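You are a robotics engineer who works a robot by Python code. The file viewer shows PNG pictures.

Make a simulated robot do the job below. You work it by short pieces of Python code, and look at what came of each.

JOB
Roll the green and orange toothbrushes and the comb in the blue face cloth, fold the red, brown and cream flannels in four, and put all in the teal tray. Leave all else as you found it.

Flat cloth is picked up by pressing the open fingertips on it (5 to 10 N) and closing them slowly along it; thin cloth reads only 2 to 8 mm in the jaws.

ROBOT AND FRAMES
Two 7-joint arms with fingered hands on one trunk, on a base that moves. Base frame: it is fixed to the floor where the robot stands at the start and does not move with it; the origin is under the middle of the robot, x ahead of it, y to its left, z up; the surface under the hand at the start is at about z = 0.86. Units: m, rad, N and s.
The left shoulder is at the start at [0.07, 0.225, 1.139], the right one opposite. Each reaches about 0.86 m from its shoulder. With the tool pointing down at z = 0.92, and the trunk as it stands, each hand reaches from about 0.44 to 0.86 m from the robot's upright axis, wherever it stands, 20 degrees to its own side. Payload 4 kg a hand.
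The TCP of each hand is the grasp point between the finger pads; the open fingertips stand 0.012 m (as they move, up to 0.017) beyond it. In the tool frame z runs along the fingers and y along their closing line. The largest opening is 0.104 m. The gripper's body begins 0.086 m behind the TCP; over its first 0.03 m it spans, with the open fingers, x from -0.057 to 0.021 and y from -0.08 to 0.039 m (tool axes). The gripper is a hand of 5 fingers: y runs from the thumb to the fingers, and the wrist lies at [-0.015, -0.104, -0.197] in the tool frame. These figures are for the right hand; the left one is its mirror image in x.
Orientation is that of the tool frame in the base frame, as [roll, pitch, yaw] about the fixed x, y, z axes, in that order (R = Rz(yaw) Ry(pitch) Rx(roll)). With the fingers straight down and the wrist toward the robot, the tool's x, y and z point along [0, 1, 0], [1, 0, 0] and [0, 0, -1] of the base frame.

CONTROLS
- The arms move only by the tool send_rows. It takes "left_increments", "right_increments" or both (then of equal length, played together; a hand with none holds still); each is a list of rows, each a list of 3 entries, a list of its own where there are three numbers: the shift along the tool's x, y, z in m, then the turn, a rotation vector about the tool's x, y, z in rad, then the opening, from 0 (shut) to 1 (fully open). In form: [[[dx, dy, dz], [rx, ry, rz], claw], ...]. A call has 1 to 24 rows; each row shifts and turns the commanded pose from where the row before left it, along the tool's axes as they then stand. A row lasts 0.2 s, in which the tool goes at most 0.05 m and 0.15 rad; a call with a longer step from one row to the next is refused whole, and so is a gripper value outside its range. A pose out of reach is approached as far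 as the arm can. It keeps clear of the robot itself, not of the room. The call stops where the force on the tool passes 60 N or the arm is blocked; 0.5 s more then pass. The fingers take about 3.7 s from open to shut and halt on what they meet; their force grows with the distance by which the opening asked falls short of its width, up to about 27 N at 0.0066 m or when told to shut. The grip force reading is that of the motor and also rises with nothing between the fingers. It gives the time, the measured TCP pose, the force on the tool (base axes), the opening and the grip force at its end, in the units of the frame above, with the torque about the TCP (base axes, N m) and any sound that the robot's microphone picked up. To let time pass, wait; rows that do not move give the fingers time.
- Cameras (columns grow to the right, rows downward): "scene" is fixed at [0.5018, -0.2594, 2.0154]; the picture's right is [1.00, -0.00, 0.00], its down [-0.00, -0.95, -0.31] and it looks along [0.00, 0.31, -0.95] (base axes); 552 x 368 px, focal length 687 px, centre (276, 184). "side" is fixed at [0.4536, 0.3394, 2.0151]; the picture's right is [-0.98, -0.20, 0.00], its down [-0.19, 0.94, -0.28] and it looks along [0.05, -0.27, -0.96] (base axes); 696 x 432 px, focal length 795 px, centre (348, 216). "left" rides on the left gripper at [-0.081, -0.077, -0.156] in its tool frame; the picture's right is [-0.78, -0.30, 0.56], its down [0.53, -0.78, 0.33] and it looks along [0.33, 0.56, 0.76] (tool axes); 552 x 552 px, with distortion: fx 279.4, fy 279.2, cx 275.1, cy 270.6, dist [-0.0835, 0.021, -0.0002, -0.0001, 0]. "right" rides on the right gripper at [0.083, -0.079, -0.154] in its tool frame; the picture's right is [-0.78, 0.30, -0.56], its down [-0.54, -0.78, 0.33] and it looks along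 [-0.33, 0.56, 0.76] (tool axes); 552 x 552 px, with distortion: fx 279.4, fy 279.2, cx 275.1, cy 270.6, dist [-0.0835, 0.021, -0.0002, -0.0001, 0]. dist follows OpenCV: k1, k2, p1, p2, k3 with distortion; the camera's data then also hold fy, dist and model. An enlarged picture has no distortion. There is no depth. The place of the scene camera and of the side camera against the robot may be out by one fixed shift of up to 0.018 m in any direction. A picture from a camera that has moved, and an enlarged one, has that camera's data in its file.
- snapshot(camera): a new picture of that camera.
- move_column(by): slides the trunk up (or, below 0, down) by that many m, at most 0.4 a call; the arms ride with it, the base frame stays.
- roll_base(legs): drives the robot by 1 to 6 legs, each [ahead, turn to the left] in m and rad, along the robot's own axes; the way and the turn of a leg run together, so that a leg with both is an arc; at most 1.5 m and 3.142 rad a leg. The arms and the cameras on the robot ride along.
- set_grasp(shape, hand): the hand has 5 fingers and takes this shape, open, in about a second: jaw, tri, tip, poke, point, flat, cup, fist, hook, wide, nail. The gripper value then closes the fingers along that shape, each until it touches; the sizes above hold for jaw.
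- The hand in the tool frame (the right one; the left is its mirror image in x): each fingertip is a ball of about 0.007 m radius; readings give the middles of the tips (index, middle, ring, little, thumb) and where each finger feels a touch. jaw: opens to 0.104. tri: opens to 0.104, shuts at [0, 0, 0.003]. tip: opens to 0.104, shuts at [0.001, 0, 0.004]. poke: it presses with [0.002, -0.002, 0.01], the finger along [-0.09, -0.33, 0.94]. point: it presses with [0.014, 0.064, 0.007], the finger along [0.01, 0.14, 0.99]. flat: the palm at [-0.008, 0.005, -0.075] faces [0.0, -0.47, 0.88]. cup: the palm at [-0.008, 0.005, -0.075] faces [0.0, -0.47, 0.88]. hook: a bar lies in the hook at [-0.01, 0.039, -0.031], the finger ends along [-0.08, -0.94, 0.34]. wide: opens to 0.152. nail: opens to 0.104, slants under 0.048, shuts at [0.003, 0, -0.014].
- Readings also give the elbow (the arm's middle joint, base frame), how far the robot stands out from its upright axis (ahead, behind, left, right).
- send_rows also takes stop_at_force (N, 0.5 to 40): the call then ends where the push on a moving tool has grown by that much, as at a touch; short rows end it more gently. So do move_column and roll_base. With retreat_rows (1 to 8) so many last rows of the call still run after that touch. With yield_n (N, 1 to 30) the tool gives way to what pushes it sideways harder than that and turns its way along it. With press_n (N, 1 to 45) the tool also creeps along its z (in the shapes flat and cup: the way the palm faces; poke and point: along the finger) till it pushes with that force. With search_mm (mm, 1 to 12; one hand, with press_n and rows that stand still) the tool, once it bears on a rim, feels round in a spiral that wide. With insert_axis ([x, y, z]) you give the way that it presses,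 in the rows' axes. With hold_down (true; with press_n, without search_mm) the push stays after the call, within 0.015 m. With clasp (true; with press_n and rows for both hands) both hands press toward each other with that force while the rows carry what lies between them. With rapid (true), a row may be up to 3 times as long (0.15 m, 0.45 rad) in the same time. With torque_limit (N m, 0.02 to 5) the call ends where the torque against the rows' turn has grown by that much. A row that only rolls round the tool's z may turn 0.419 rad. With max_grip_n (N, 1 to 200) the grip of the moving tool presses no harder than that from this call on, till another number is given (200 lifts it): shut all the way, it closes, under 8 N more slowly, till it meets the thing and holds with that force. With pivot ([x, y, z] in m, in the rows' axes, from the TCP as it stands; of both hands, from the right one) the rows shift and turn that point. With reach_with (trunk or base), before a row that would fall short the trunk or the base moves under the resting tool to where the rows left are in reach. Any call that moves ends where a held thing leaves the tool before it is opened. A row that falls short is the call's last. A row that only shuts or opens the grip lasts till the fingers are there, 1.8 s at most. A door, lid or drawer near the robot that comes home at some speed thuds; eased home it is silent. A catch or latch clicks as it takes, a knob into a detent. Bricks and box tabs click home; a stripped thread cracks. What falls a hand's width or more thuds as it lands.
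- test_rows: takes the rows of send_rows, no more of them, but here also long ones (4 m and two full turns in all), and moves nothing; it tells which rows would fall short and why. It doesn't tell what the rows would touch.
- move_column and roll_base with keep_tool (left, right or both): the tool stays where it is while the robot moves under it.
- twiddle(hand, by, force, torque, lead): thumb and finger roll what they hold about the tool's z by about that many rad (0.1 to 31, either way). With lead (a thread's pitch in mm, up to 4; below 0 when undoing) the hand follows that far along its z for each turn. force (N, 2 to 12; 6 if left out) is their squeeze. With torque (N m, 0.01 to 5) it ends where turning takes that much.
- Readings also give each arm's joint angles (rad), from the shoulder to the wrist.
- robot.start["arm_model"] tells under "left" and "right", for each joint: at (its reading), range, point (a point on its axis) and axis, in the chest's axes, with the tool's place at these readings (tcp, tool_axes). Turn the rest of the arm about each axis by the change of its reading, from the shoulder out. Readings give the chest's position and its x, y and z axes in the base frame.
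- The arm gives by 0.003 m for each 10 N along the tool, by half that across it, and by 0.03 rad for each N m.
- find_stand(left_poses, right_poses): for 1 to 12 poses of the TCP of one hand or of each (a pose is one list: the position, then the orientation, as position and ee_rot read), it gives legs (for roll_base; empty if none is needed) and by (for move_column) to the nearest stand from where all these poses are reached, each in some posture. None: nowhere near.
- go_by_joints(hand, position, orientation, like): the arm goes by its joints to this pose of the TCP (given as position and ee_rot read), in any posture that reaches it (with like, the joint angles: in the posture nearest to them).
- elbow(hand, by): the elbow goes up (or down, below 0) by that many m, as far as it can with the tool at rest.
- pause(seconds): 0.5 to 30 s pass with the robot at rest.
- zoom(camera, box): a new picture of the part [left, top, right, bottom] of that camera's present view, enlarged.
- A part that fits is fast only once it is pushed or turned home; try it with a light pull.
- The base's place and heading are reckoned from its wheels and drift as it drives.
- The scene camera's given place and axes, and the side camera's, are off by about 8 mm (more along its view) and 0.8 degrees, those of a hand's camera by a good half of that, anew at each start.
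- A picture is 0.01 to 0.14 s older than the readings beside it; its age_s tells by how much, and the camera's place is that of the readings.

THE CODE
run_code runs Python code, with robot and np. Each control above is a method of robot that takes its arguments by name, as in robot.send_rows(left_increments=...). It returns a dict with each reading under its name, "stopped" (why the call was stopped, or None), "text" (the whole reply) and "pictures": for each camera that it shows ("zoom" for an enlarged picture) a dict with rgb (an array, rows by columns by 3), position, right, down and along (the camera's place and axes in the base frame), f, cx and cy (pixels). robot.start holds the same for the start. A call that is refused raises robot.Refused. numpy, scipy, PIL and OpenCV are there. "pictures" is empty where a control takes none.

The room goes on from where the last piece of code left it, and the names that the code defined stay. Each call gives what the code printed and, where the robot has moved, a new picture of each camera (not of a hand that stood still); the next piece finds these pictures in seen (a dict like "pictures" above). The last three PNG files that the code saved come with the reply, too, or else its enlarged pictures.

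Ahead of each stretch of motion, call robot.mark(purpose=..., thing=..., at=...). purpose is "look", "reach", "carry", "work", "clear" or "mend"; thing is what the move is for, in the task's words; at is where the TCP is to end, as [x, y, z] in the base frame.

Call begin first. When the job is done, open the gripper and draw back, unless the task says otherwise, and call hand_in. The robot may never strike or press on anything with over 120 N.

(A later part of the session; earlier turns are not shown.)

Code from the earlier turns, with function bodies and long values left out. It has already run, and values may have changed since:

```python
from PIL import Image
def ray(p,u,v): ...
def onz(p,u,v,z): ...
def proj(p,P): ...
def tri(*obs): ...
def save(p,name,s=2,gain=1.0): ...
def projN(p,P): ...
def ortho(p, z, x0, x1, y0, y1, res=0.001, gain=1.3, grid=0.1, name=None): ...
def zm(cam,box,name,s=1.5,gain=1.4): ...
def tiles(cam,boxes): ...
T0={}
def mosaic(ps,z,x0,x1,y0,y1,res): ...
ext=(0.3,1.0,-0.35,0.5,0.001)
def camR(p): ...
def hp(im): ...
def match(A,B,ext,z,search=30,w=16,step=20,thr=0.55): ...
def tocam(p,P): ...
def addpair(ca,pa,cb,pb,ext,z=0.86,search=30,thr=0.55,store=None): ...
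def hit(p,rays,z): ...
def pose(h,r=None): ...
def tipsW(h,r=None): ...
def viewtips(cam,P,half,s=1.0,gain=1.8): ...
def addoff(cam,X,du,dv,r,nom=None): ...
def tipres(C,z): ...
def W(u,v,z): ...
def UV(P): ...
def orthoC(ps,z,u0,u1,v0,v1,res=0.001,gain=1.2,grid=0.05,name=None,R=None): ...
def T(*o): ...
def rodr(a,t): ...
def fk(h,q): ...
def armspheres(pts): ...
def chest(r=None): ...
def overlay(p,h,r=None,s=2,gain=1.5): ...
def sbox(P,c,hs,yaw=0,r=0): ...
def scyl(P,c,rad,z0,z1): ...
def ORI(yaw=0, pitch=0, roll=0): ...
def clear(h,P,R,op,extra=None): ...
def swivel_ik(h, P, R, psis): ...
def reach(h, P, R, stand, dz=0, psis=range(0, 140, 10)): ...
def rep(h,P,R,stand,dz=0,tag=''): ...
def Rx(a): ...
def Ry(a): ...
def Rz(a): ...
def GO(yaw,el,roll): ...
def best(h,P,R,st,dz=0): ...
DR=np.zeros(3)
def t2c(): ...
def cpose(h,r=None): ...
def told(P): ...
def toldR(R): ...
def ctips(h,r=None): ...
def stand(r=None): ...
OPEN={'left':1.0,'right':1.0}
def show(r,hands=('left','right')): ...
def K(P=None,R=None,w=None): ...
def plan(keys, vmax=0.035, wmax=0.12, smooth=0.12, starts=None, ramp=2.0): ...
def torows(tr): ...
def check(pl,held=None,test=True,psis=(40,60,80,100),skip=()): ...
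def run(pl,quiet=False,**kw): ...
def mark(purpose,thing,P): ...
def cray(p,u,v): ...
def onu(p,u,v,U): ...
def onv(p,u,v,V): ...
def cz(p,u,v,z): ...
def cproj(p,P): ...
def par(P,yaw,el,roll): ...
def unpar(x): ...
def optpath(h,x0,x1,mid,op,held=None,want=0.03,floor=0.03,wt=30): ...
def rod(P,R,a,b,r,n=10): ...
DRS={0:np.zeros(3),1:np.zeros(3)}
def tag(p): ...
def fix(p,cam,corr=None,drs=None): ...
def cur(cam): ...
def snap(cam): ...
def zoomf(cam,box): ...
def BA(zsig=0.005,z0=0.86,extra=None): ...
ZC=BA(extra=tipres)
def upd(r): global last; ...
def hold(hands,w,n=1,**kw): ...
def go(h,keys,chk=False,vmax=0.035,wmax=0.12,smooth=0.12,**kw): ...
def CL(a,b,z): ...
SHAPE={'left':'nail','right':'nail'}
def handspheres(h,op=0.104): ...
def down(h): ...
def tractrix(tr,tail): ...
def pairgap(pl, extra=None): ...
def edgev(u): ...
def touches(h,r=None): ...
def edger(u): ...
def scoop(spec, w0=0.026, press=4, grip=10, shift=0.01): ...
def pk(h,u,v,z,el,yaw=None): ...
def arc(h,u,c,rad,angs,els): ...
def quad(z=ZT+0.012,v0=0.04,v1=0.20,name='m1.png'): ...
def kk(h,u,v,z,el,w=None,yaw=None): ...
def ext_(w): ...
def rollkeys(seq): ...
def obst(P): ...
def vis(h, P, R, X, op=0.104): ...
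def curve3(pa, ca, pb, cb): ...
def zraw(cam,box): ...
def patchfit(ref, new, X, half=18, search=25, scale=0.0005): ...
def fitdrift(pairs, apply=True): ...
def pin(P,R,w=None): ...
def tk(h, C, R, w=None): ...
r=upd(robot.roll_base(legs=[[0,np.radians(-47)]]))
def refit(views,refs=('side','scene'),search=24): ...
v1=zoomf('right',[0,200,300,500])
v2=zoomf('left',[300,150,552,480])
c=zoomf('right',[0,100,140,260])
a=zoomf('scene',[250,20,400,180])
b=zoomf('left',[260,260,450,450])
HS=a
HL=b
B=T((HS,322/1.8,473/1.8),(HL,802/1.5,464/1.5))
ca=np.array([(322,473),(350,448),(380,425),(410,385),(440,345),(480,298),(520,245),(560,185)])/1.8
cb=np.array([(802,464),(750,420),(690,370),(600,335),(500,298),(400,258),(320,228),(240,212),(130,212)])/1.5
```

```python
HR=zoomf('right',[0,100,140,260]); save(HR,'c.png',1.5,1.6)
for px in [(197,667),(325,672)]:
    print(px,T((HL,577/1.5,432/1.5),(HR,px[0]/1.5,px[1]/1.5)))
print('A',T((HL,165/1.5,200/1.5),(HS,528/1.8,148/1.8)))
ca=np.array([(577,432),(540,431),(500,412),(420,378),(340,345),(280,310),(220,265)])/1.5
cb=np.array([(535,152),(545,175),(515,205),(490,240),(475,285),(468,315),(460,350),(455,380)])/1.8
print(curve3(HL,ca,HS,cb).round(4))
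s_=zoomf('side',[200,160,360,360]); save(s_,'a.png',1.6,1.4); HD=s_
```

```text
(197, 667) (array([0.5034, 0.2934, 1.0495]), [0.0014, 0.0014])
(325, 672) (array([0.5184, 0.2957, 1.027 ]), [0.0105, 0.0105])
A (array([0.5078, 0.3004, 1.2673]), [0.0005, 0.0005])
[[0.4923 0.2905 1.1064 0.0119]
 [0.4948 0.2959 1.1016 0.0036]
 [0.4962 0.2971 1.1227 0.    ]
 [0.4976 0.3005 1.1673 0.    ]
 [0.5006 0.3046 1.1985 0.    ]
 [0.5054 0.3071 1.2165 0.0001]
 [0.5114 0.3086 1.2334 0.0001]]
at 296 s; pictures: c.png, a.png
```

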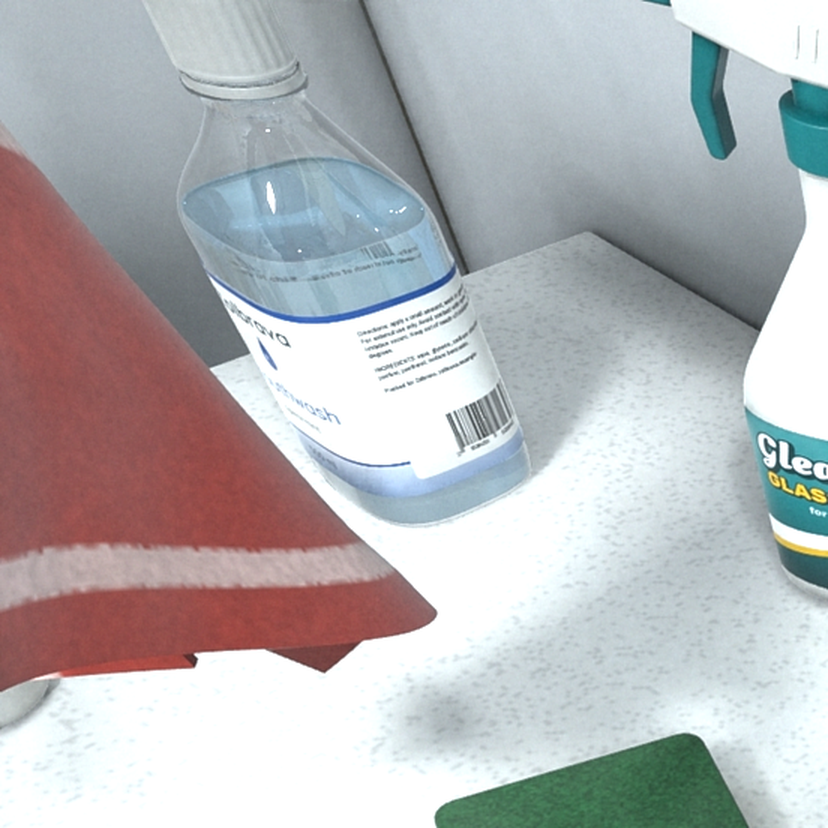

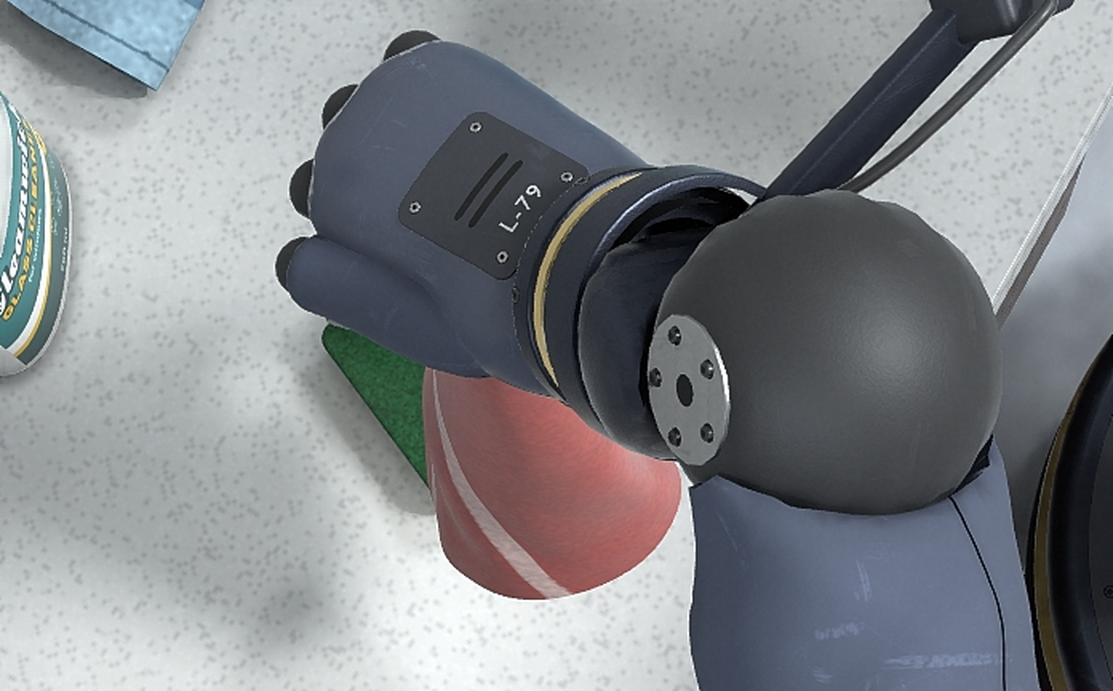

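```python
ca=np.array([(360,473),(420,483),(480,503),(540,519),(590,522),(625,505)])/1.8
cb=np.array([(-120,740),(0,692),(50,673),(150,657),(250,648),(350,640),(420,630),(437,613)])/1.5
print('B lobe bottom',curve3(HS,ca,HR,cb).round(4))
ca=np.array([(197,667),(150,670),(100,674),(55,677)])/1.5
cb=np.array([(577,432),(574,500),(571,560),(570,630),(555,675),(520,702)])/1.5
print('D bottom',curve3(HR,ca,HL,cb).round(4))
st,dz=stand()
for yaw in (0,15):
  for roll in (60,75,90):
    for el in (0,15):
        R=GO(yaw,el,roll); P=np.array([0.56,0.15,1.02]); sol,d=reach('right',P,R,st,dz,(0,20,40,60,80))
        print(yaw,el,roll,[(x[0],round(float(x[2]),2)) for x in sol])
```

```text
B lobe bottom [[0.4737 0.2579 1.0937 0.    ]
 [0.4934 0.2659 1.0799 0.0001]
 [0.5147 0.2708 1.0648 0.    ]
 [0.5362 0.2778 1.0482 0.    ]
 [0.5536 0.2873 1.0348 0.    ]
 [0.5639 0.3027 1.0226 0.0006]]
D bottom [[0.5034 0.2934 1.0495 0.0027]
 [0.4969 0.2963 1.0524 0.0001]
 [0.4894 0.3018 1.0528 0.0001]
 [0.4828 0.3065 1.0535 0.    ]]
0 0 60 [(0, 0.38), (20, 0.52), (40, 0.52), (60, 0.52), (80, 0.44)]
0 15 60 [(0, 0.41), (20, 0.54), (40, 0.54), (60, 0.54), (80, 0.35)]
0 0 75 [(0, 0.41), (20, 0.61), (40, 0.61), (60, 0.43), (80, -0.09)]
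0 15 75 [(0, 0.42), (20, 0.65), (40, 0.67), (60, 0.12), (80, -0.1)]
0 0 90 [(0, 0.42), (20, 0.64), (40, -0.03), (60, 0.26), (80, 0.44)]
0 15 90 [(0, 0.41), (20, 0.45), (40, 0.45), (60, 0.55), (80, 0.5)]
15 0 60 [(0, 0.35), (20, 0.59), (40, 0.64), (60, 0.64), (80, 0.64)]
15 15 60 [(0, 0.38), (20, 0.62), (40, 0.64), (60, 0.64), (80, 0.44)]
15 0 75 [(0, 0.37), (20, 0.61), (40, 0.74), (60, 0.74), (80, -0.06)]
15 15 75 [(0, 0.38), (20, 0.61), (40, 0.8), (60, 0.18), (80, 0.48)]
15 0 90 [(0, 0.38), (20, 0.6), (40, 0.79), (60, -0.12), (80, 0.88)]
15 15 90 [(0, 0.37), (20, 0.59), (40, 0.22), (60, 0.05), (80, 0.68)]
at 296 s; pictures: none, as the robot has not moved
```

```python
st,dz=stand()
def rr_(h,P,R):
    sol,d=reach(h,np.array(P,float),R,st,dz,(20,40,60,80,100,120)); return [(x[0],round(float(x[2]),2)) for x in sol if x[2]>0]
for P in [(0.55,0.12,1.2),(0.58,0.18,1.2),(0.60,0.18,1.07),(0.72,0.18,0.96),(0.605,0.18,0.865),(0.43,0.13,1.07),(0.55,0.13,0.96),(0.43,0.13,0.865)]:
    for yaw,el,roll in [(50,0,0),(65,0,0),(65,-15,-15),(80,-15,-15)]:
        print(P,yaw,el,roll,rr_('left',P,GO(yaw,el,roll)))
```

```text
(0.55, 0.12, 1.2) 50 0 0 [(120, 0.29)]
(0.55, 0.12, 1.2) 65 0 0 [(120, 0.19)]
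(0.55, 0.12, 1.2) 65 -15 -15 [(100, 0.23), (120, 0.32)]
(0.55, 0.12, 1.2) 80 -15 -15 [(100, 0.06), (120, 0.08)]
(0.58, 0.18, 1.2) 50 0 0 [(100, 0.08), (120, 0.37)]
(0.58, 0.18, 1.2) 65 0 0 [(120, 0.25)]
(0.58, 0.18, 1.2) 65 -15 -15 [(80, 0.01), (100, 0.31), (120, 0.5)]
(0.58, 0.18, 1.2) 80 -15 -15 [(100, 0.19), (120, 0.25)]
(0.6, 0.18, 1.07) 50 0 0 [(80, 0.0), (100, 0.24), (120, 0.45)]
(0.6, 0.18, 1.07) 65 0 0 [(100, 0.14), (120, 0.41)]
(0.6, 0.18, 1.07) 65 -15 -15 [(80, 0.21), (100, 0.43), (120, 0.34)]
(0.6, 0.18, 1.07) 80 -15 -15 [(80, 0.1), (100, 0.18), (120, 0.11)]
(0.72, 0.18, 0.96) 50 0 0 [(20, 0.29), (40, 0.27), (60, 0.3), (80, 0.4), (100, 0.55), (120, 0.4)]
(0.72, 0.18, 0.96) 65 0 0 [(20, 0.19), (40, 0.16), (60, 0.2), (80, 0.3), (100, 0.44), (120, 0.41)]
(0.72, 0.18, 0.96) 65 -15 -15 [(20, 0.3), (40, 0.32), (60, 0.41), (80, 0.55), (100, 0.69), (120, 0.39)]
(0.72, 0.18, 0.96) 80 -15 -15 [(20, 0.21), (40, 0.23), (60, 0.31), (80, 0.44), (100, 0.46), (120, 0.39)]
(0.605, 0.18, 0.865) 50 0 0 [(20, 0.3), (40, 0.25), (60, 0.27), (80, 0.36), (100, 0.5), (120, 0.28)]
(0.605, 0.18, 0.865) 65 0 0 [(20, 0.16), (40, 0.12), (60, 0.15), (80, 0.25), (100, 0.42), (120, 0.29)]
(0.605, 0.18, 0.865) 65 -15 -15 [(20, 0.36), (40, 0.36), (60, 0.43), (80, 0.56), (100, 0.35), (120, 0.16)]
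(0.605, 0.18, 0.865) 80 -15 -15 [(20, 0.25), (40, 0.25), (60, 0.32), (80, 0.31), (100, 0.12)]
(0.43, 0.13, 1.07) 50 0 0 [(100, 0.03), (120, 0.08)]
(0.43, 0.13, 1.07) 65 0 0 []
(0.43, 0.13, 1.07) 65 -15 -15 []
(0.43, 0.13, 1.07) 80 -15 -15 [(100, 0.11), (120, 0.11)]
(0.55, 0.13, 0.96) 50 0 0 [(80, 0.06), (100, 0.27), (120, 0.35)]
(0.55, 0.13, 0.96) 65 0 0 [(100, 0.21), (120, 0.22)]
(0.55, 0.13, 0.96) 65 -15 -15 [(60, 0.1), (80, 0.28), (100, 0.15)]
(0.55, 0.13, 0.96) 80 -15 -15 [(80, 0.09)]
(0.43, 0.13, 0.865) 50 0 0 [(80, 0.07), (100, 0.11)]
(0.43, 0.13, 0.865) 65 0 0 [(80, 0.03)]
(0.43, 0.13, 0.865) 65 -15 -15 [(20, 0.16), (40, 0.13), (60, 0.18), (80, 0.02), (120, 0.11)]
(0.43, 0.13, 0.865) 80 -15 -15 [(20, 0.02), (40, 0.01), (60, 0.03), (100, 0.2), (120, 0.13)]
at 296 s; pictures: none, as the robot has not moved
```

```python
for P in [(0.53,0.13,1.2),(0.55,0.16,1.2)]:
    for yaw,el,roll in [(25,0,0),(25,-10,-15),(15,0,0)]: print('L',P,yaw,el,roll,rr_('left',P,GO(yaw,el,roll)))
for P in [(0.53,0.13,1.07),(0.41,0.13,0.96),(0.53,0.13,0.865)]:
    for yaw,el,roll in [(-90,10,0),(-70,10,0),(-105,10,0)]: print('L',P,yaw,el,roll,rr_('left',P,GO(yaw,el,roll)))
for P in [(0.53,0.04,1.04),(0.50,0.0,1.05)]:
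    for yaw,el,roll in [(-25,0,65),(-25,0,50),(-10,0,60)]: print('R',P,yaw,el,roll,rr_('right',P,GO(yaw,el,roll)))
for P in [(0.53,-0.06,1.07),(0.41,-0.06,0.96),(0.53,-0.06,0.865)]:
    for yaw,el,roll in [(0,0,20),(0,-15,20),(-20,-10,20)]: print('R',P,yaw,el,roll,rr_('right',P,GO(yaw,el,roll)))
```

```text
L (0.53, 0.13, 1.2) 25 0 0 [(100, 0.2), (120, 0.35)]
L (0.53, 0.13, 1.2) 25 -10 -15 [(80, 0.23), (100, 0.3), (120, 0.3)]
L (0.53, 0.13, 1.2) 15 0 0 [(80, 0.02), (100, 0.31), (120, 0.31)]
L (0.55, 0.16, 1.2) 25 0 0 [(100, 0.27), (120, 0.37)]
L (0.55, 0.16, 1.2) 25 -10 -15 [(60, 0.0), (80, 0.29), (100, 0.34), (120, 0.34)]
L (0.55, 0.16, 1.2) 15 0 0 [(80, 0.1), (100, 0.33), (120, 0.33)]
L (0.53, 0.13, 1.07) -90 10 0 [(20, 0.15), (40, 0.44), (60, 0.63), (80, 0.63), (100, 0.63), (120, 0.16)]
L (0.53, 0.13, 1.07) -70 10 0 [(20, 0.28), (40, 0.44), (60, 0.44), (80, 0.44), (100, 0.44), (120, 0.21)]
L (0.53, 0.13, 1.07) -105 10 0 [(20, 0.03), (40, 0.3), (60, 0.58), (80, 0.77), (100, 0.5), (120, 0.09)]
L (0.41, 0.13, 0.96) -90 10 0 [(20, 0.28), (40, 0.34), (60, 0.34), (80, 0.34), (100, 0.34), (120, 0.15)]
L (0.41, 0.13, 0.96) -70 10 0 [(20, 0.19), (40, 0.19), (60, 0.19), (80, 0.19), (100, 0.19), (120, 0.1)]
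L (0.41, 0.13, 0.96) -105 10 0 [(20, 0.13), (40, 0.43), (60, 0.45), (80, 0.45), (100, 0.45), (120, 0.2)]
L (0.53, 0.13, 0.865) -90 10 0 [(20, 0.47), (40, 0.7), (60, 0.95), (80, 0.96), (100, 0.68), (120, 0.07)]
L (0.53, 0.13, 0.865) -70 10 0 [(20, 0.65), (40, 0.78), (60, 0.78), (80, 0.78), (100, 0.71)]
L (0.53, 0.13, 0.865) -105 10 0 [(20, 0.3), (40, 0.52), (60, 0.76), (80, 0.93), (100, 0.58), (120, 0.11)]
R (0.53, 0.04, 1.04) -25 0 65 [(20, 0.19), (40, 0.19), (60, 0.19), (80, 0.1), (120, 0.1)]
R (0.53, 0.04, 1.04) -25 0 50 [(20, 0.14), (40, 0.14), (60, 0.14), (80, 0.14), (100, 0.01), (120, 0.04)]
R (0.53, 0.04, 1.04) -10 0 60 [(20, 0.2), (40, 0.2), (60, 0.2), (80, 0.2), (100, 0.03), (120, 0.04)]
R (0.5, 0.0, 1.05) -25 0 65 [(20, 0.05), (40, 0.05), (60, 0.05), (80, 0.05), (120, 0.03)]
R (0.5, 0.0, 1.05) -25 0 50 []
R (0.5, 0.0, 1.05) -10 0 60 [(20, 0.07), (40, 0.07), (60, 0.07), (80, 0.07), (100, 0.07)]
R (0.53, -0.06, 1.07) 0 0 20 [(20, 0.07), (40, 0.07), (60, 0.07), (80, 0.07), (100, 0.07), (120, 0.07)]
R (0.53, -0.06, 1.07) 0 -15 20 [(40, 0.16), (60, 0.23), (80, 0.23), (100, 0.23), (120, 0.19)]
R (0.53, -0.06, 1.07) -20 -10 20 [(40, 0.04), (60, 0.12), (80, 0.12), (100, 0.12), (120, 0.12)]
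R (0.41, -0.06, 0.96) 0 0 20 []
R (0.41, -0.06, 0.96) 0 -15 20 [(20, 0.0), (40, 0.0), (60, 0.0), (80, 0.0), (100, 0.0), (120, 0.0)]
R (0.41, -0.06, 0.96) -20 -10 20 []
R (0.53, -0.06, 0.865) 0 0 20 [(20, 0.46), (40, 0.46), (60, 0.46), (80, 0.46), (100, 0.46), (120, 0.16)]
R (0.53, -0.06, 0.865) 0 -15 20 [(20, 0.54), (40, 0.54), (60, 0.54), (80, 0.54), (100, 0.54), (120, 0.21)]
R (0.53, -0.06, 0.865) -20 -10 20 [(20, 0.46), (40, 0.46), (60, 0.46), (80, 0.46), (100, 0.46), (120, 0.16)]
at 296 s; pictures: none, as the robot has not moved
```

```python
dz=0.28
for P in [(0.55,0.15,1.2)]:
    for yaw,el,roll in [(25,0,0),(25,-10,-15)]: print('L',P,yaw,el,roll,rr_('left',P,GO(yaw,el,roll)))
for P in [(0.53,0.13,1.07),(0.41,0.13,0.96),(0.53,0.13,0.865)]:
    for yaw,el,roll in [(-90,10,0)]: print('L',P,yaw,el,roll,rr_('left',P,GO(yaw,el,roll)))
for P in [(0.55,0.06,1.04)]:
    for yaw,el,roll in [(-25,0,65),(-25,0,50),(-10,0,60)]: print('R',P,yaw,el,roll,rr_('right',P,GO(yaw,el,roll)))
for P in [(0.53,-0.06,1.07),(0.41,-0.06,0.96),(0.53,-0.06,0.865)]:
    for yaw,el,roll in [(0,0,20),(0,-15,20),(-20,-10,20)]: print('R',P,yaw,el,roll,rr_('right',P,GO(yaw,el,roll)))
print('far row')
for h,v,ro in [('left',0.2,-20),('right',0.0,20)]:
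    for P,el in [((0.61,v,1.07),0),((0.73,v,0.96),0),((0.61,v,0.865),15),((0.43,v+0.06,1.07),-10),((0.43,v+0.06,0.865),10)]: print(h,P,rr_(h,P,GO(0,el,ro)))
print('fold2',rr_('right',(0.67,0.0,0.856),GO(90,6,0)),rr_('right',(0.67,0.22,0.88),GO(90,-20,0)),rr_('left',(0.47,0.15,0.856),GO(-90,6,0)),rr_('left',(0.47,-0.07,0.88),GO(-90,-20,0)))
print('shelf',rr_('left',(0.22,0.66,1.0),GO(130,6,0)),rr_('left',(0.22,0.66,1.0),GO(60,6,0)),rr_('left',(0.25,0.62,1.28),GO(40,0,0)))
```

```text
L (0.55, 0.15, 1.2) 25 0 0 [(80, 0.1), (100, 0.34), (120, 0.34)]
L (0.55, 0.15, 1.2) 25 -10 -15 [(60, 0.17), (80, 0.31), (100, 0.31), (120, 0.31)]
L (0.53, 0.13, 1.07) -90 10 0 [(20, 0.3), (40, 0.57), (60, 0.75), (80, 0.75), (100, 0.72), (120, 0.17)]
L (0.41, 0.13, 0.96) -90 10 0 [(20, 0.48), (40, 0.59), (60, 0.59), (80, 0.59), (100, 0.59), (120, 0.23)]
L (0.53, 0.13, 0.865) -90 10 0 [(20, 0.58), (40, 0.74), (60, 0.87), (80, 0.91), (100, 0.48)]
R (0.55, 0.06, 1.04) -25 0 65 [(20, 0.55), (40, 0.47), (60, 0.18), (100, 0.07), (120, 0.06)]
R (0.55, 0.06, 1.04) -25 0 50 [(20, 0.47), (40, 0.47), (60, 0.47), (80, 0.21), (120, 0.11)]
R (0.55, 0.06, 1.04) -10 0 60 [(20, 0.55), (40, 0.55), (60, 0.55), (80, 0.19), (120, 0.13)]
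R (0.53, -0.06, 1.07) 0 0 20 [(20, 0.23), (40, 0.23), (60, 0.23), (80, 0.23), (100, 0.23), (120, 0.14)]
R (0.53, -0.06, 1.07) 0 -15 20 [(20, 0.31), (40, 0.34), (60, 0.34), (80, 0.34), (100, 0.34), (120, 0.18)]
R (0.53, -0.06, 1.07) -20 -10 20 [(20, 0.25), (40, 0.25), (60, 0.25), (80, 0.25), (100, 0.25), (120, 0.18)]
R (0.41, -0.06, 0.96) 0 0 20 [(20, 0.26), (40, 0.26), (60, 0.26), (80, 0.26), (100, 0.26)]
R (0.41, -0.06, 0.96) 0 -15 20 [(20, 0.28), (40, 0.28), (60, 0.28), (80, 0.28), (100, 0.28), (120, 0.07)]
R (0.41, -0.06, 0.96) -20 -10 20 [(20, 0.25), (40, 0.25), (60, 0.25), (80, 0.25), (100, 0.25)]
R (0.53, -0.06, 0.865) 0 0 20 [(20, 0.68), (40, 0.8), (60, 0.8), (80, 0.8), (100, 0.61), (120, 0.21)]
R (0.53, -0.06, 0.865) 0 -15 20 [(20, 0.65), (40, 0.86), (60, 0.86), (80, 0.86), (100, 0.66), (120, 0.26)]
R (0.53, -0.06, 0.865) -20 -10 20 [(20, 0.68), (40, 0.79), (60, 0.79), (80, 0.79), (100, 0.53), (120, 0.18)]
far row
left (0.61, 0.2, 1.07) [(20, 0.6), (40, 0.6), (60, 0.6), (80, 0.6), (100, 0.6), (120, 0.24)]
left (0.73, 0.2, 0.96) [(20, 0.57), (40, 0.74), (60, 0.86), (80, 0.93), (100, 0.78), (120, 0.39)]
left (0.61, 0.2, 0.865) [(20, 0.62), (40, 0.81), (60, 0.97), (80, 1.06), (100, 0.59), (120, 0.25)]
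left (0.43, 0.26, 1.07) [(20, 0.15), (40, 0.15), (60, 0.15), (80, 0.15), (100, 0.15)]
left (0.43, 0.26, 0.865) [(20, 0.47), (40, 0.66), (60, 0.72), (80, 0.73), (100, 0.73), (120, 0.53)]
right (0.61, 0.0, 1.07) [(20, 0.53), (40, 0.53), (60, 0.53), (80, 0.53), (100, 0.53), (120, 0.26)]
right (0.73, 0.0, 0.96) [(20, 0.53), (40, 0.69), (60, 0.81), (80, 0.87), (100, 0.7), (120, 0.34)]
right (0.61, 0.0, 0.865) [(20, 0.62), (40, 0.78), (60, 0.88), (80, 0.82), (100, 0.53), (120, 0.19)]
right (0.43, 0.06, 1.07) [(20, 0.2), (40, 0.2), (60, 0.2), (80, 0.2), (100, 0.2), (120, 0.2)]
right (0.43, 0.06, 0.865) [(20, 0.79), (40, 0.79), (60, 0.67), (80, 0.35), (100, 0.08)]
fold2 [(20, 0.38), (40, 0.38), (60, 0.38), (80, 0.38), (100, 0.29)] [] [(20, 0.62), (40, 0.82), (60, 0.98), (80, 1.07), (100, 0.76), (120, 0.11)] [(20, 0.26), (40, 0.34), (60, 0.37), (80, 0.34), (100, 0.26), (120, 0.14)]
shelf [(20, 0.28), (40, 0.18), (60, 0.16), (80, 0.23), (100, 0.17), (120, 0.07)] [(20, 0.44), (40, 0.54), (60, 0.37), (80, 0.13), (100, 0.1), (120, 0.15)] [(40, 0.19), (60, 0.15), (80, 0.1), (100, 0.04)]
at 296 s; pictures: none, as the robot has not moved
```

```python
mark('carry','red flannel',[0.55,0.15,1.2])
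r=upd(robot.move_column(by=0.09))
r=upd(robot.set_grasp(shape='nail',hand='right')); SHAPE['right']='nail'; OPEN['right']=1.0
show(r); st,dz=stand()
Lk=[pin((0.555,0.155,1.21),GO(25,-6,-10))]
Rk=[pin((0.515,-0.005,1.075),GO(-22,0,55),0.04)]
pl=plan({'left':Lk,'right':Rk},vmax=0.025,ramp=3); check(pl); pairgap(pl)
```

```text
t 298.9 stopped: None
 left: P [0.5115 0.321  1.35  ] yaw/el/roll -5.4 5.0 -0.1 F [0.0, -1.6, -1.7] w 0.0 g 12.0 elbow [0.2  0.57 1.45]
 right: P [ 0.5185 -0.0359  1.2605] yaw/el/roll 14.2 4.7 24.6 F [0.4, -0.8, 0.1] w 0.0996 g 0.1 elbow [ 0.38 -0.46  1.36]
left 13 rows; hand {} low 0.3450 arm {} joint margin 0.17
right 13 rows; hand {} low 0.1914 arm {} joint margin 0.00
  test: every row is in reach
left fingertips at the last pose, as now bent (base frame): [[0.58, -0.025, 1.212], [0.577, -0.005, 1.256], [0.574, 0.013, 1.26], [0.57, 0.025, 1.262], [0.568, -0.023, 1.215]]
right fingertips at the last pose, as now bent (base frame): [[0.542, -0.191, 1.068], [0.465, -0.186, 1.088], [0.453, -0.195, 1.079], [0.444, -0.204, 1.075], [0.452, -0.116, 1.068]]
hand gap 0.174 at row 10
at 300 s; pictures: scene, right, left, side
```

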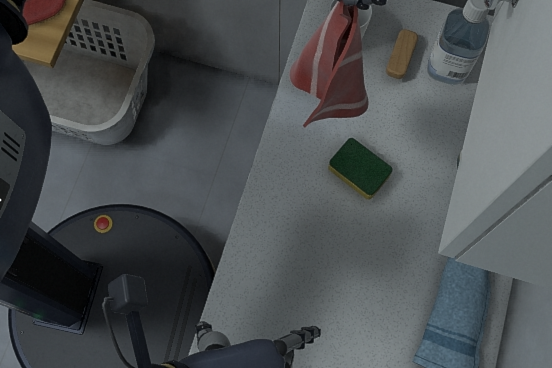

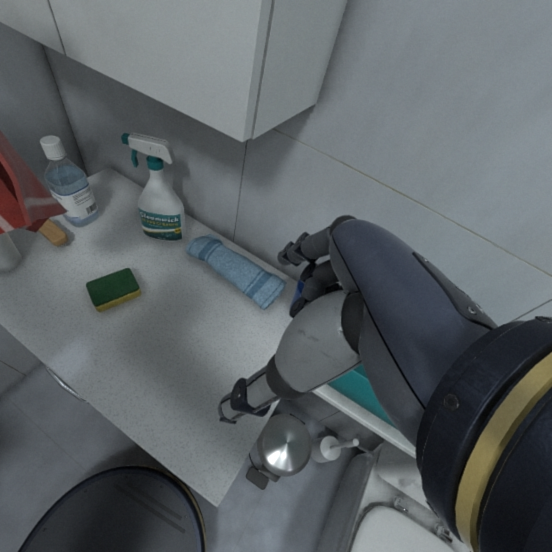

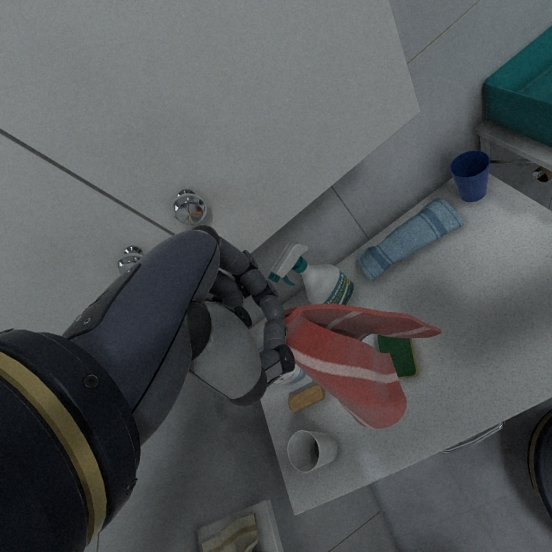

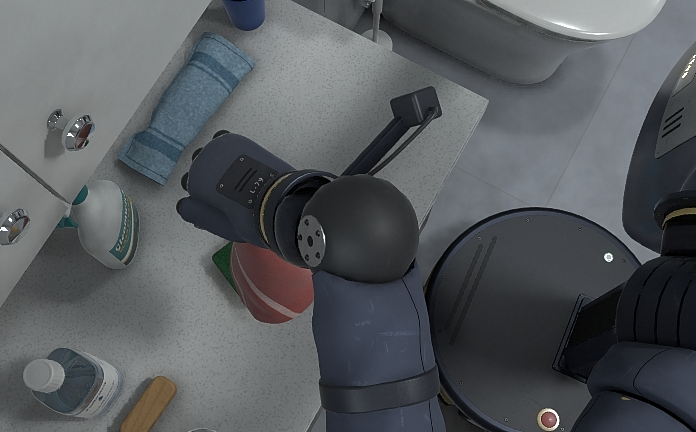

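```python
r=run(pl)
r=upd(robot.pause(seconds=1.0))
HR=zoomf('right',[130,170,350,390]); save(HR,'a.png',1.6,1.6)
HL=zoomf('left',[260,260,470,470]); save(HL,'b.png',1.5,1.7)
HS=zoomf('scene',[270,130,400,300]); save(HS,'c.png',1.8,1.4)
```

```text
t 304.3 stopped: None
 left: P [0.5548 0.1525 1.1991] yaw/el/roll 25.1 -5.9 -9.9 F [-2.3, -0.2, -0.3] w 0.0 g 12.1 elbow [0.39 0.46 1.45]
 right: P [0.5187 0.0036 1.0684] yaw/el/roll -22.1 0.0 55.3 F [0.3, -0.7, -0.2] w 0.041 g 0.0 elbow [ 0.29 -0.42  1.18]
at 308 s; pictures: scene, right, left, side, a.png, b.png, c.png
```

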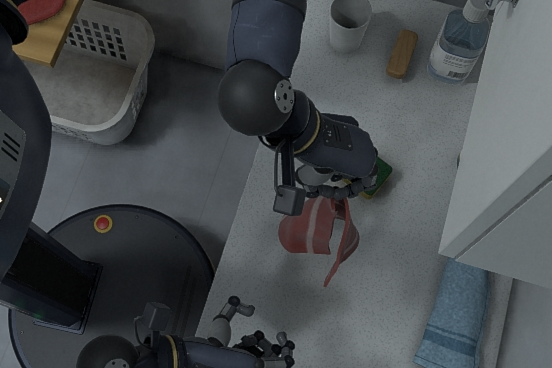

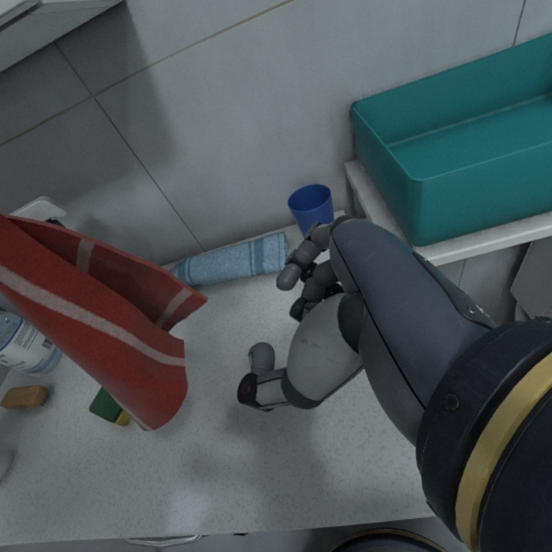

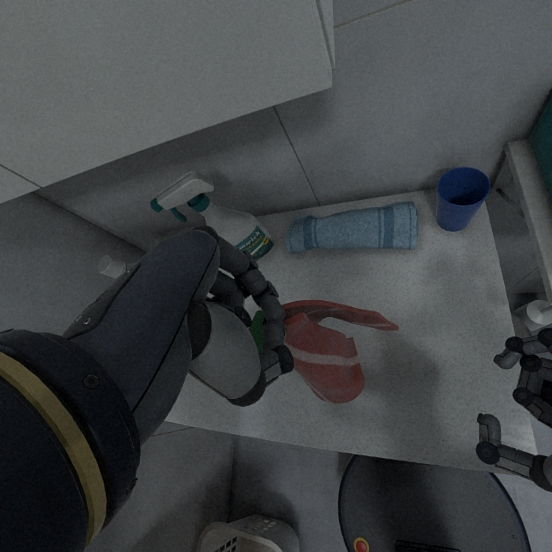

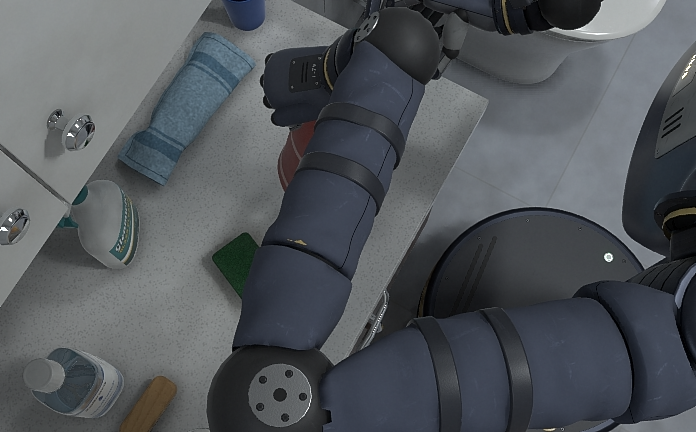

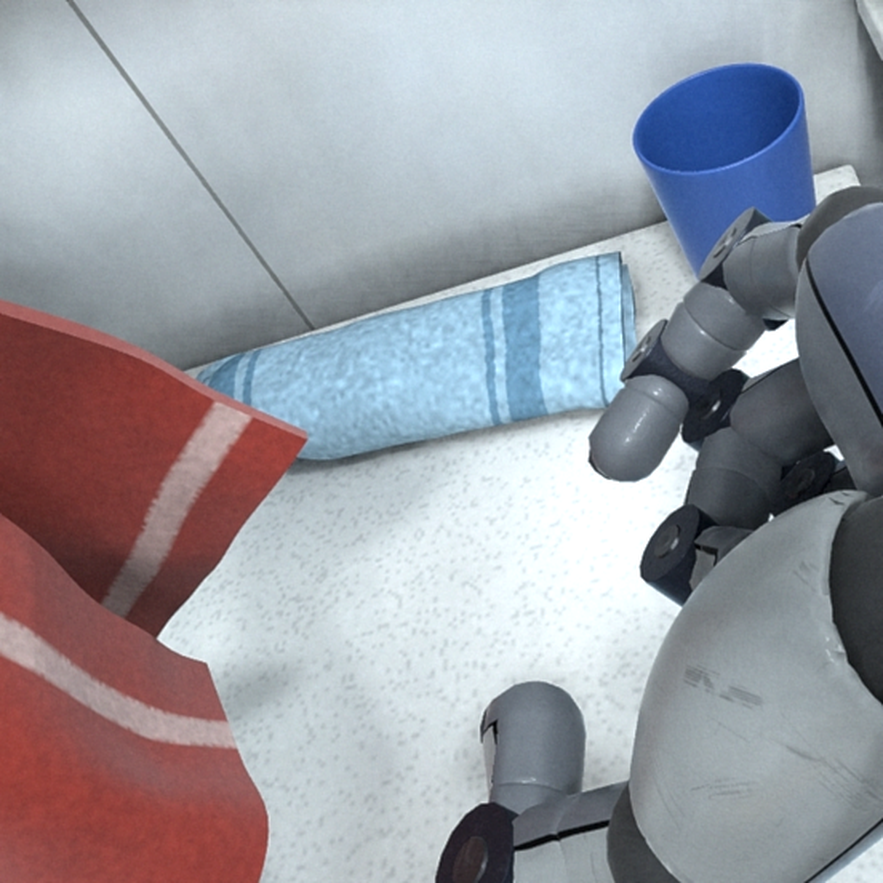

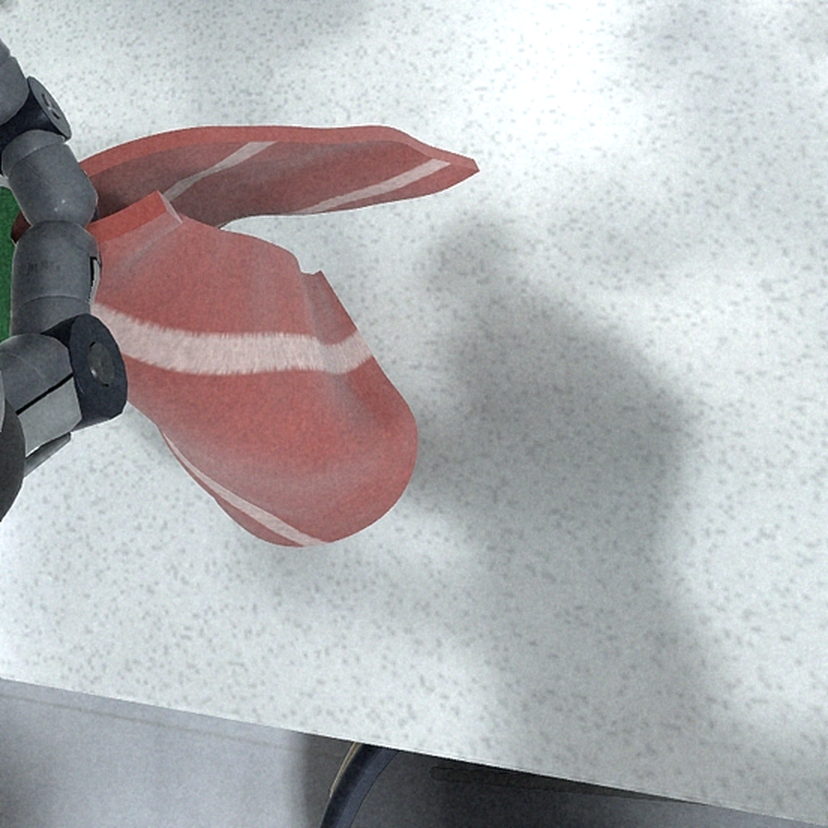

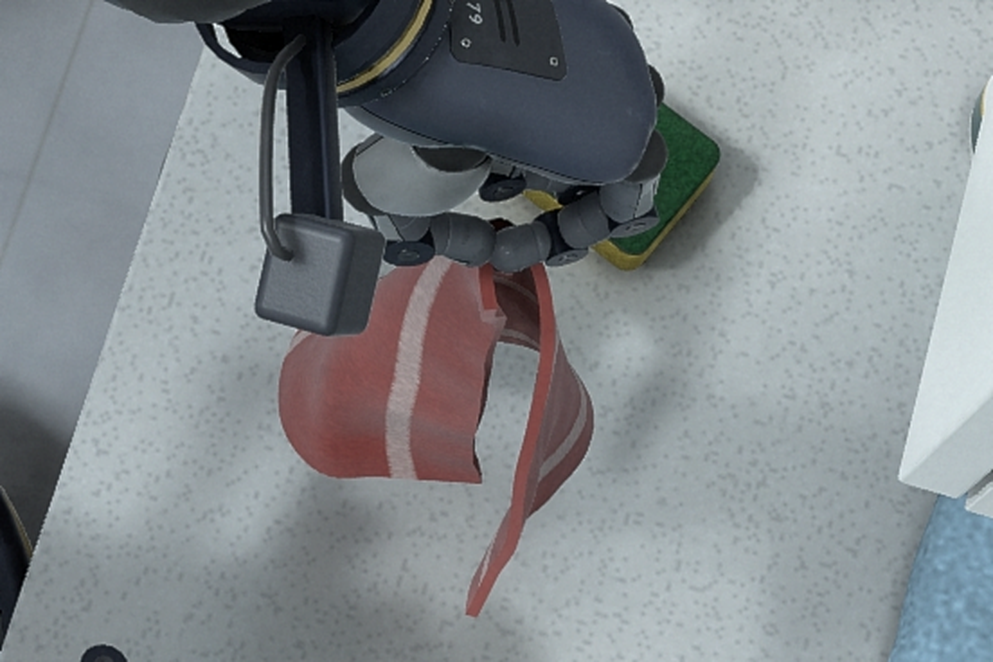

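```python
HR=zoomf('right',[130,230,260,360]); save(HR,'a.png',1.4,1.6)
HL=zoomf('left',[320,275,420,375]); save(HL,'b.png',1.4,1.7)
HS=zoomf('scene',[300,225,370,295]); save(HS,'c.png',1.6,1.4)
```

```text
at 308 s; pictures: a.png, b.png, c.png
```

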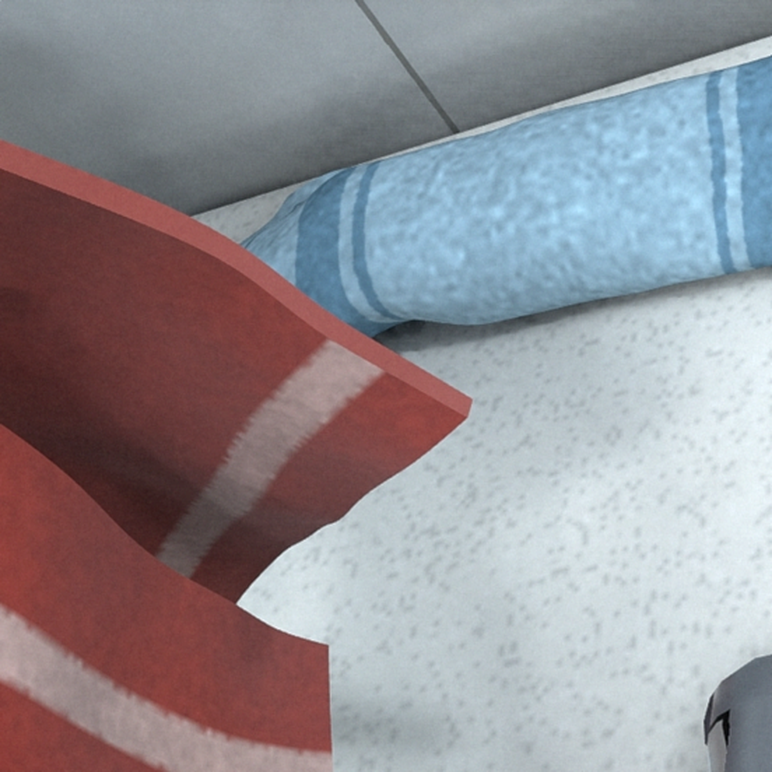

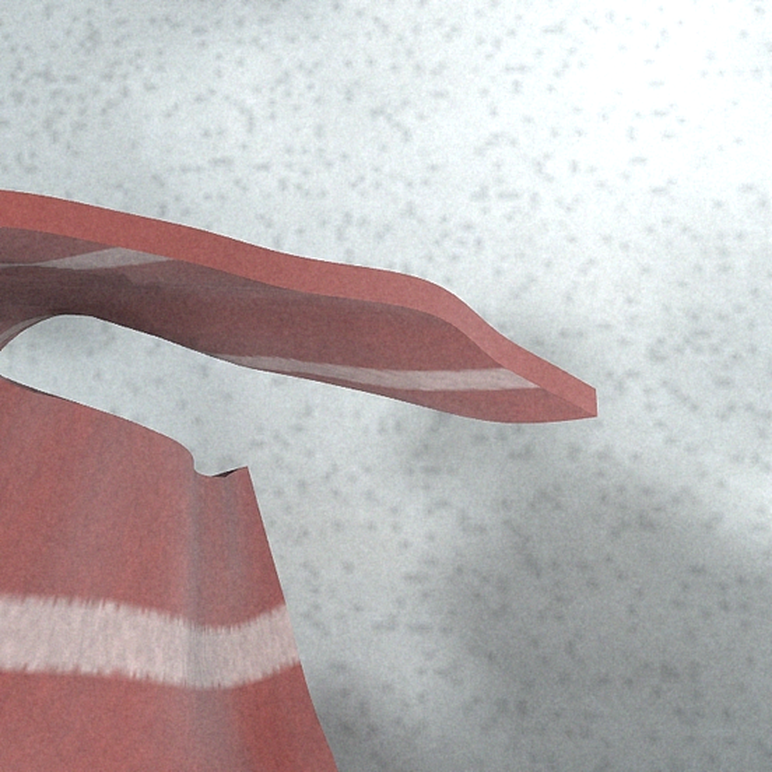

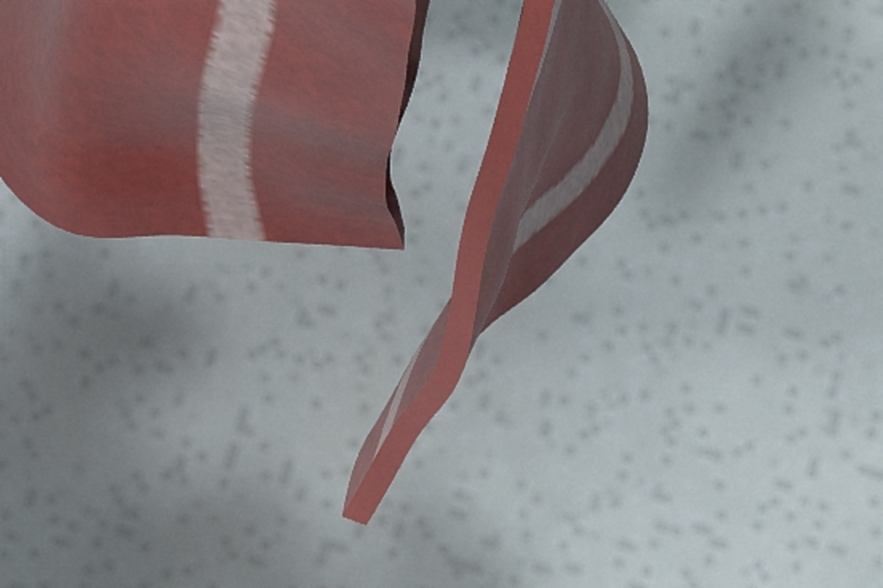

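```python
Bi=T((HR,468/1.4,417/1.4),(HL,597/1.4,416/1.4),(HS,343/1.6,516/1.6)); Bo=T((HR,472/1.4,399/1.4),(HL,596/1.4,389/1.4),(HS,366/1.6,525/1.6))
S1=T((HR,384/1.4,372/1.4),(HL,536/1.4,387/1.4)); print(Bi,Bo,S1)
ca=np.array([(430,447),(380,482),(335,521)])/1.4; cb=np.array([(597,416),(550,421),(510,423),(470,418),(420,404),(350,387),(280,372)])/1.4
Eb=curve3(HR,ca,HL,cb); print(Eb.round(4))
Bm=(Bi[0]+Bo[0])/2; e1=S1[0]-Bi[0]; e1/=np.linalg.norm(e1); e2=Eb[1,:3]-Bi[0]; e2/=np.linalg.norm(e2); nn=np.cross(e1,e2); nn/=np.linalg.norm(nn)
print(Bm,e1,e2,nn,e1@e2)
```

```text
(array([0.5759, 0.0715, 1.0391]), [0.0013, 0.0013, 0.0004]) (array([0.58  , 0.0713, 1.0387]), [0.0012, 0.0012, 0.0003]) (array([0.5779, 0.0794, 1.0527]), [0.0014, 0.0014])
[[0.5744 0.0785 1.0371 0.    ]
 [0.5766 0.093  1.0292 0.    ]
 [0.5843 0.1135 1.0126 0.    ]]
[0.578  0.0714 1.0389] [0.1239 0.4966 0.8591] [ 0.0275  0.9074 -0.4193] [-0.9922  0.076   0.0992] 0.09384976167350406
at 308 s; pictures: none, as the robot has not moved
```

```python
RG=GO(-8,0,55); C=np.array([0.5797,0.086,1.045])
keys=[tk('right',C+np.array([-0.008,-0.04,0.015]),GO(-11,0,55),0.03),tk('right',C,RG,0.03)]
pl=plan({'right':keys},vmax=0.022,smooth=0.06); check(pl,test=False); pairgap(pl)
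mark('reach','red flannel',keys[-1][0])
r=run(pl)
a=zoomf('right',[200,250,340,390]); save(a,'a.png',1.2,1.6)
r=hold('right',[0.018,0.008,0,0],max_grip_n=12)
b=zoomf('right',[200,250,340,390]); save(b,'b.png',1.2,1.6)
c=zoomf('scene',[290,225,380,315]); save(c,'c.png',1.4,1.4)
```

```text
right 8 rows; hand {} low 0.1579 arm {} joint margin 0.23
hand gap 0.096 at row 8
t 310.6 stopped: None
 right: P [0.5809 0.0961 1.0351] yaw/el/roll -7.9 -0.3 54.9 F [-0.3, 0.1, -1.6] w 0.03 g 0.2 elbow [ 0.37 -0.35  1.17]
t 314.5 stopped: None
 right: P [0.5807 0.097  1.0349] yaw/el/roll -8.0 -0.3 54.8 F [-0.2, -0.3, -1.7] w 0.0 g 2.6 elbow [ 0.37 -0.35  1.17]
at 315 s; pictures: scene, right, side, a.png, b.png, c.png
```

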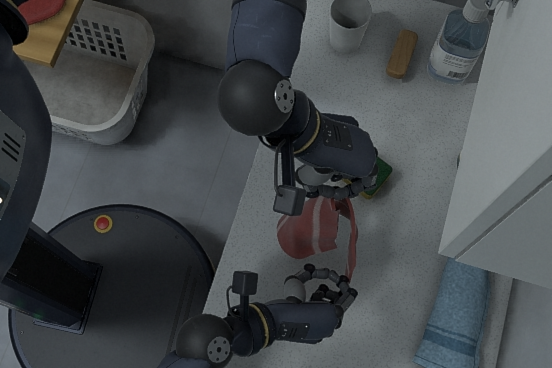

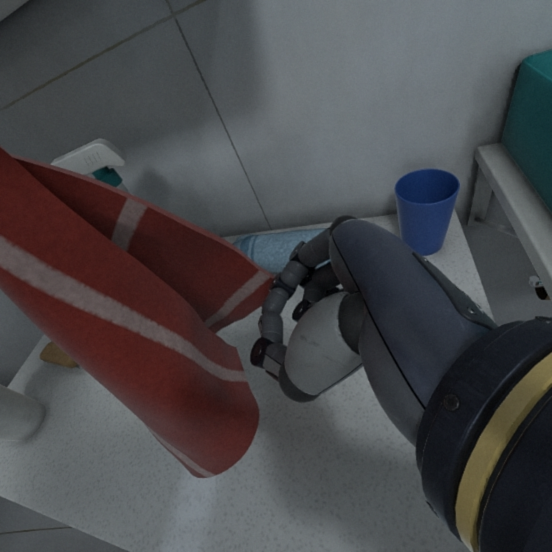

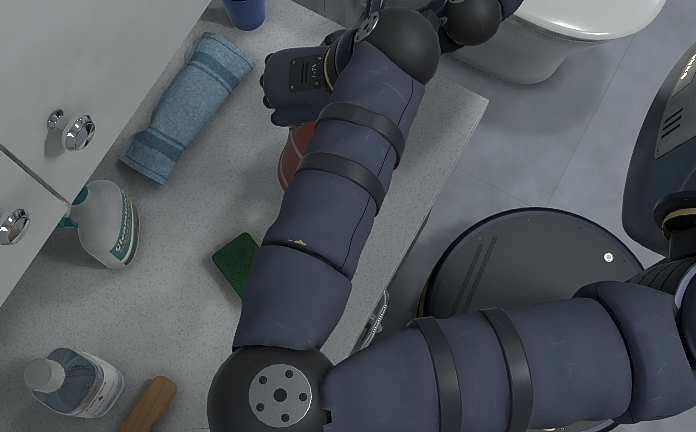

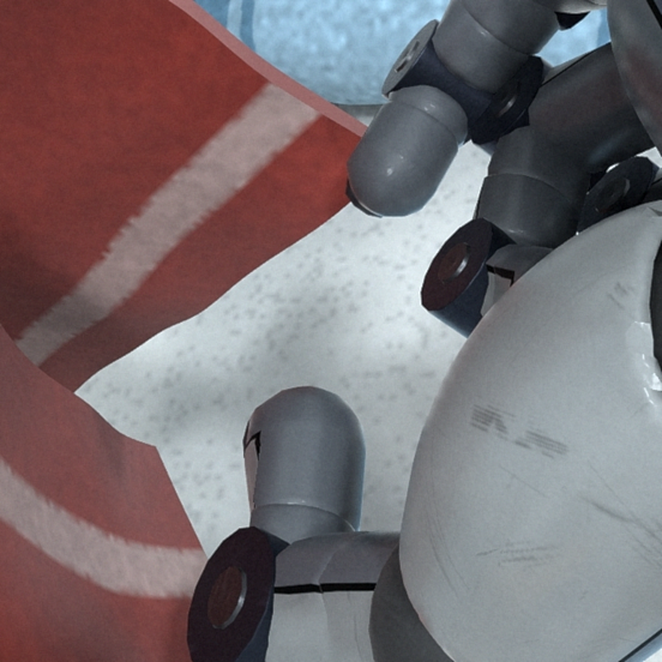

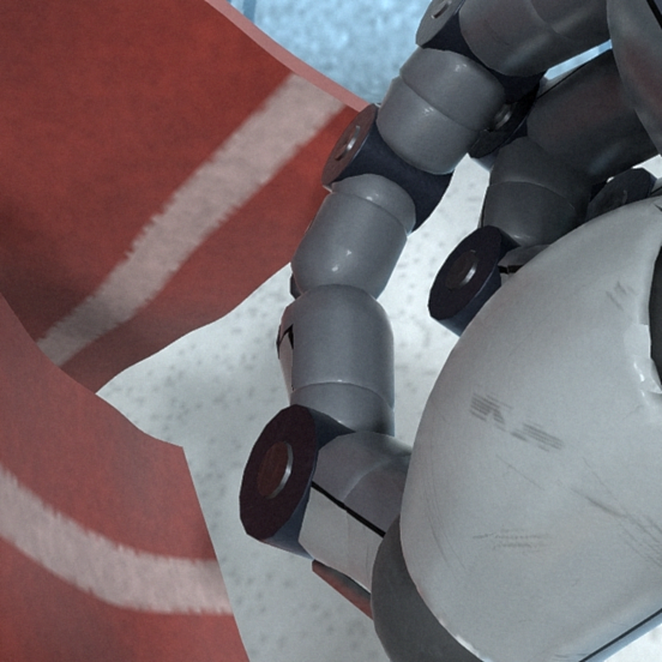

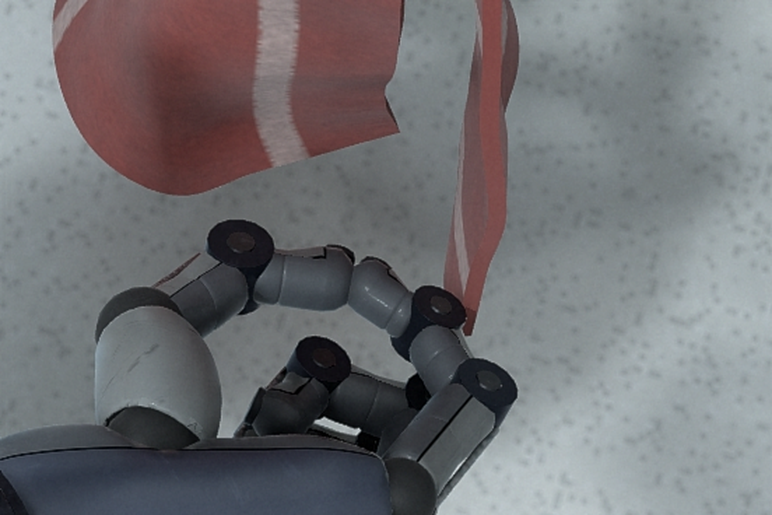

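```python
mark('mend','red flannel',C+np.array([0,-0.04,0.02]))
P,R=cpose('right')
r=go('right',[K(P-R[:,2]*0.012,None,0.0),K(P-R[:,2]*0.045+np.array([0.003,0,0]),None,0.046)],vmax=0.02)
r=upd(robot.pause(seconds=2.0))
for i in range(3):
    HS=zoomf('scene',[300,235,380,315]); HR=zoomf('right',[170,230,310,370])
    save(HS,f's{i}.png',1.0,1.4); save(HR,f'r{i}.png',1.0,1.6)
ims=[np.array(Image.open(f's{i}.png')) for i in range(3)]; Image.fromarray(np.hstack(ims)).save('a.png')
ims=[np.array(Image.open(f'r{i}.png')) for i in range(3)]; Image.fromarray(np.hstack(ims)).save('b.png')
HL=zoomf('left',[320,275,440,395]); save(HL,'c.png',1.4,1.7)
```

```text
t 316.6 stopped: None
 right: P [0.5783 0.0598 1.0607] yaw/el/roll -8.0 -0.3 54.8 F [0.5, -0.4, -1.9] w 0.046 g 0.2 elbow [ 0.36 -0.39  1.2 ]
at 320 s; pictures: scene, right, side, a.png, b.png, c.png
```

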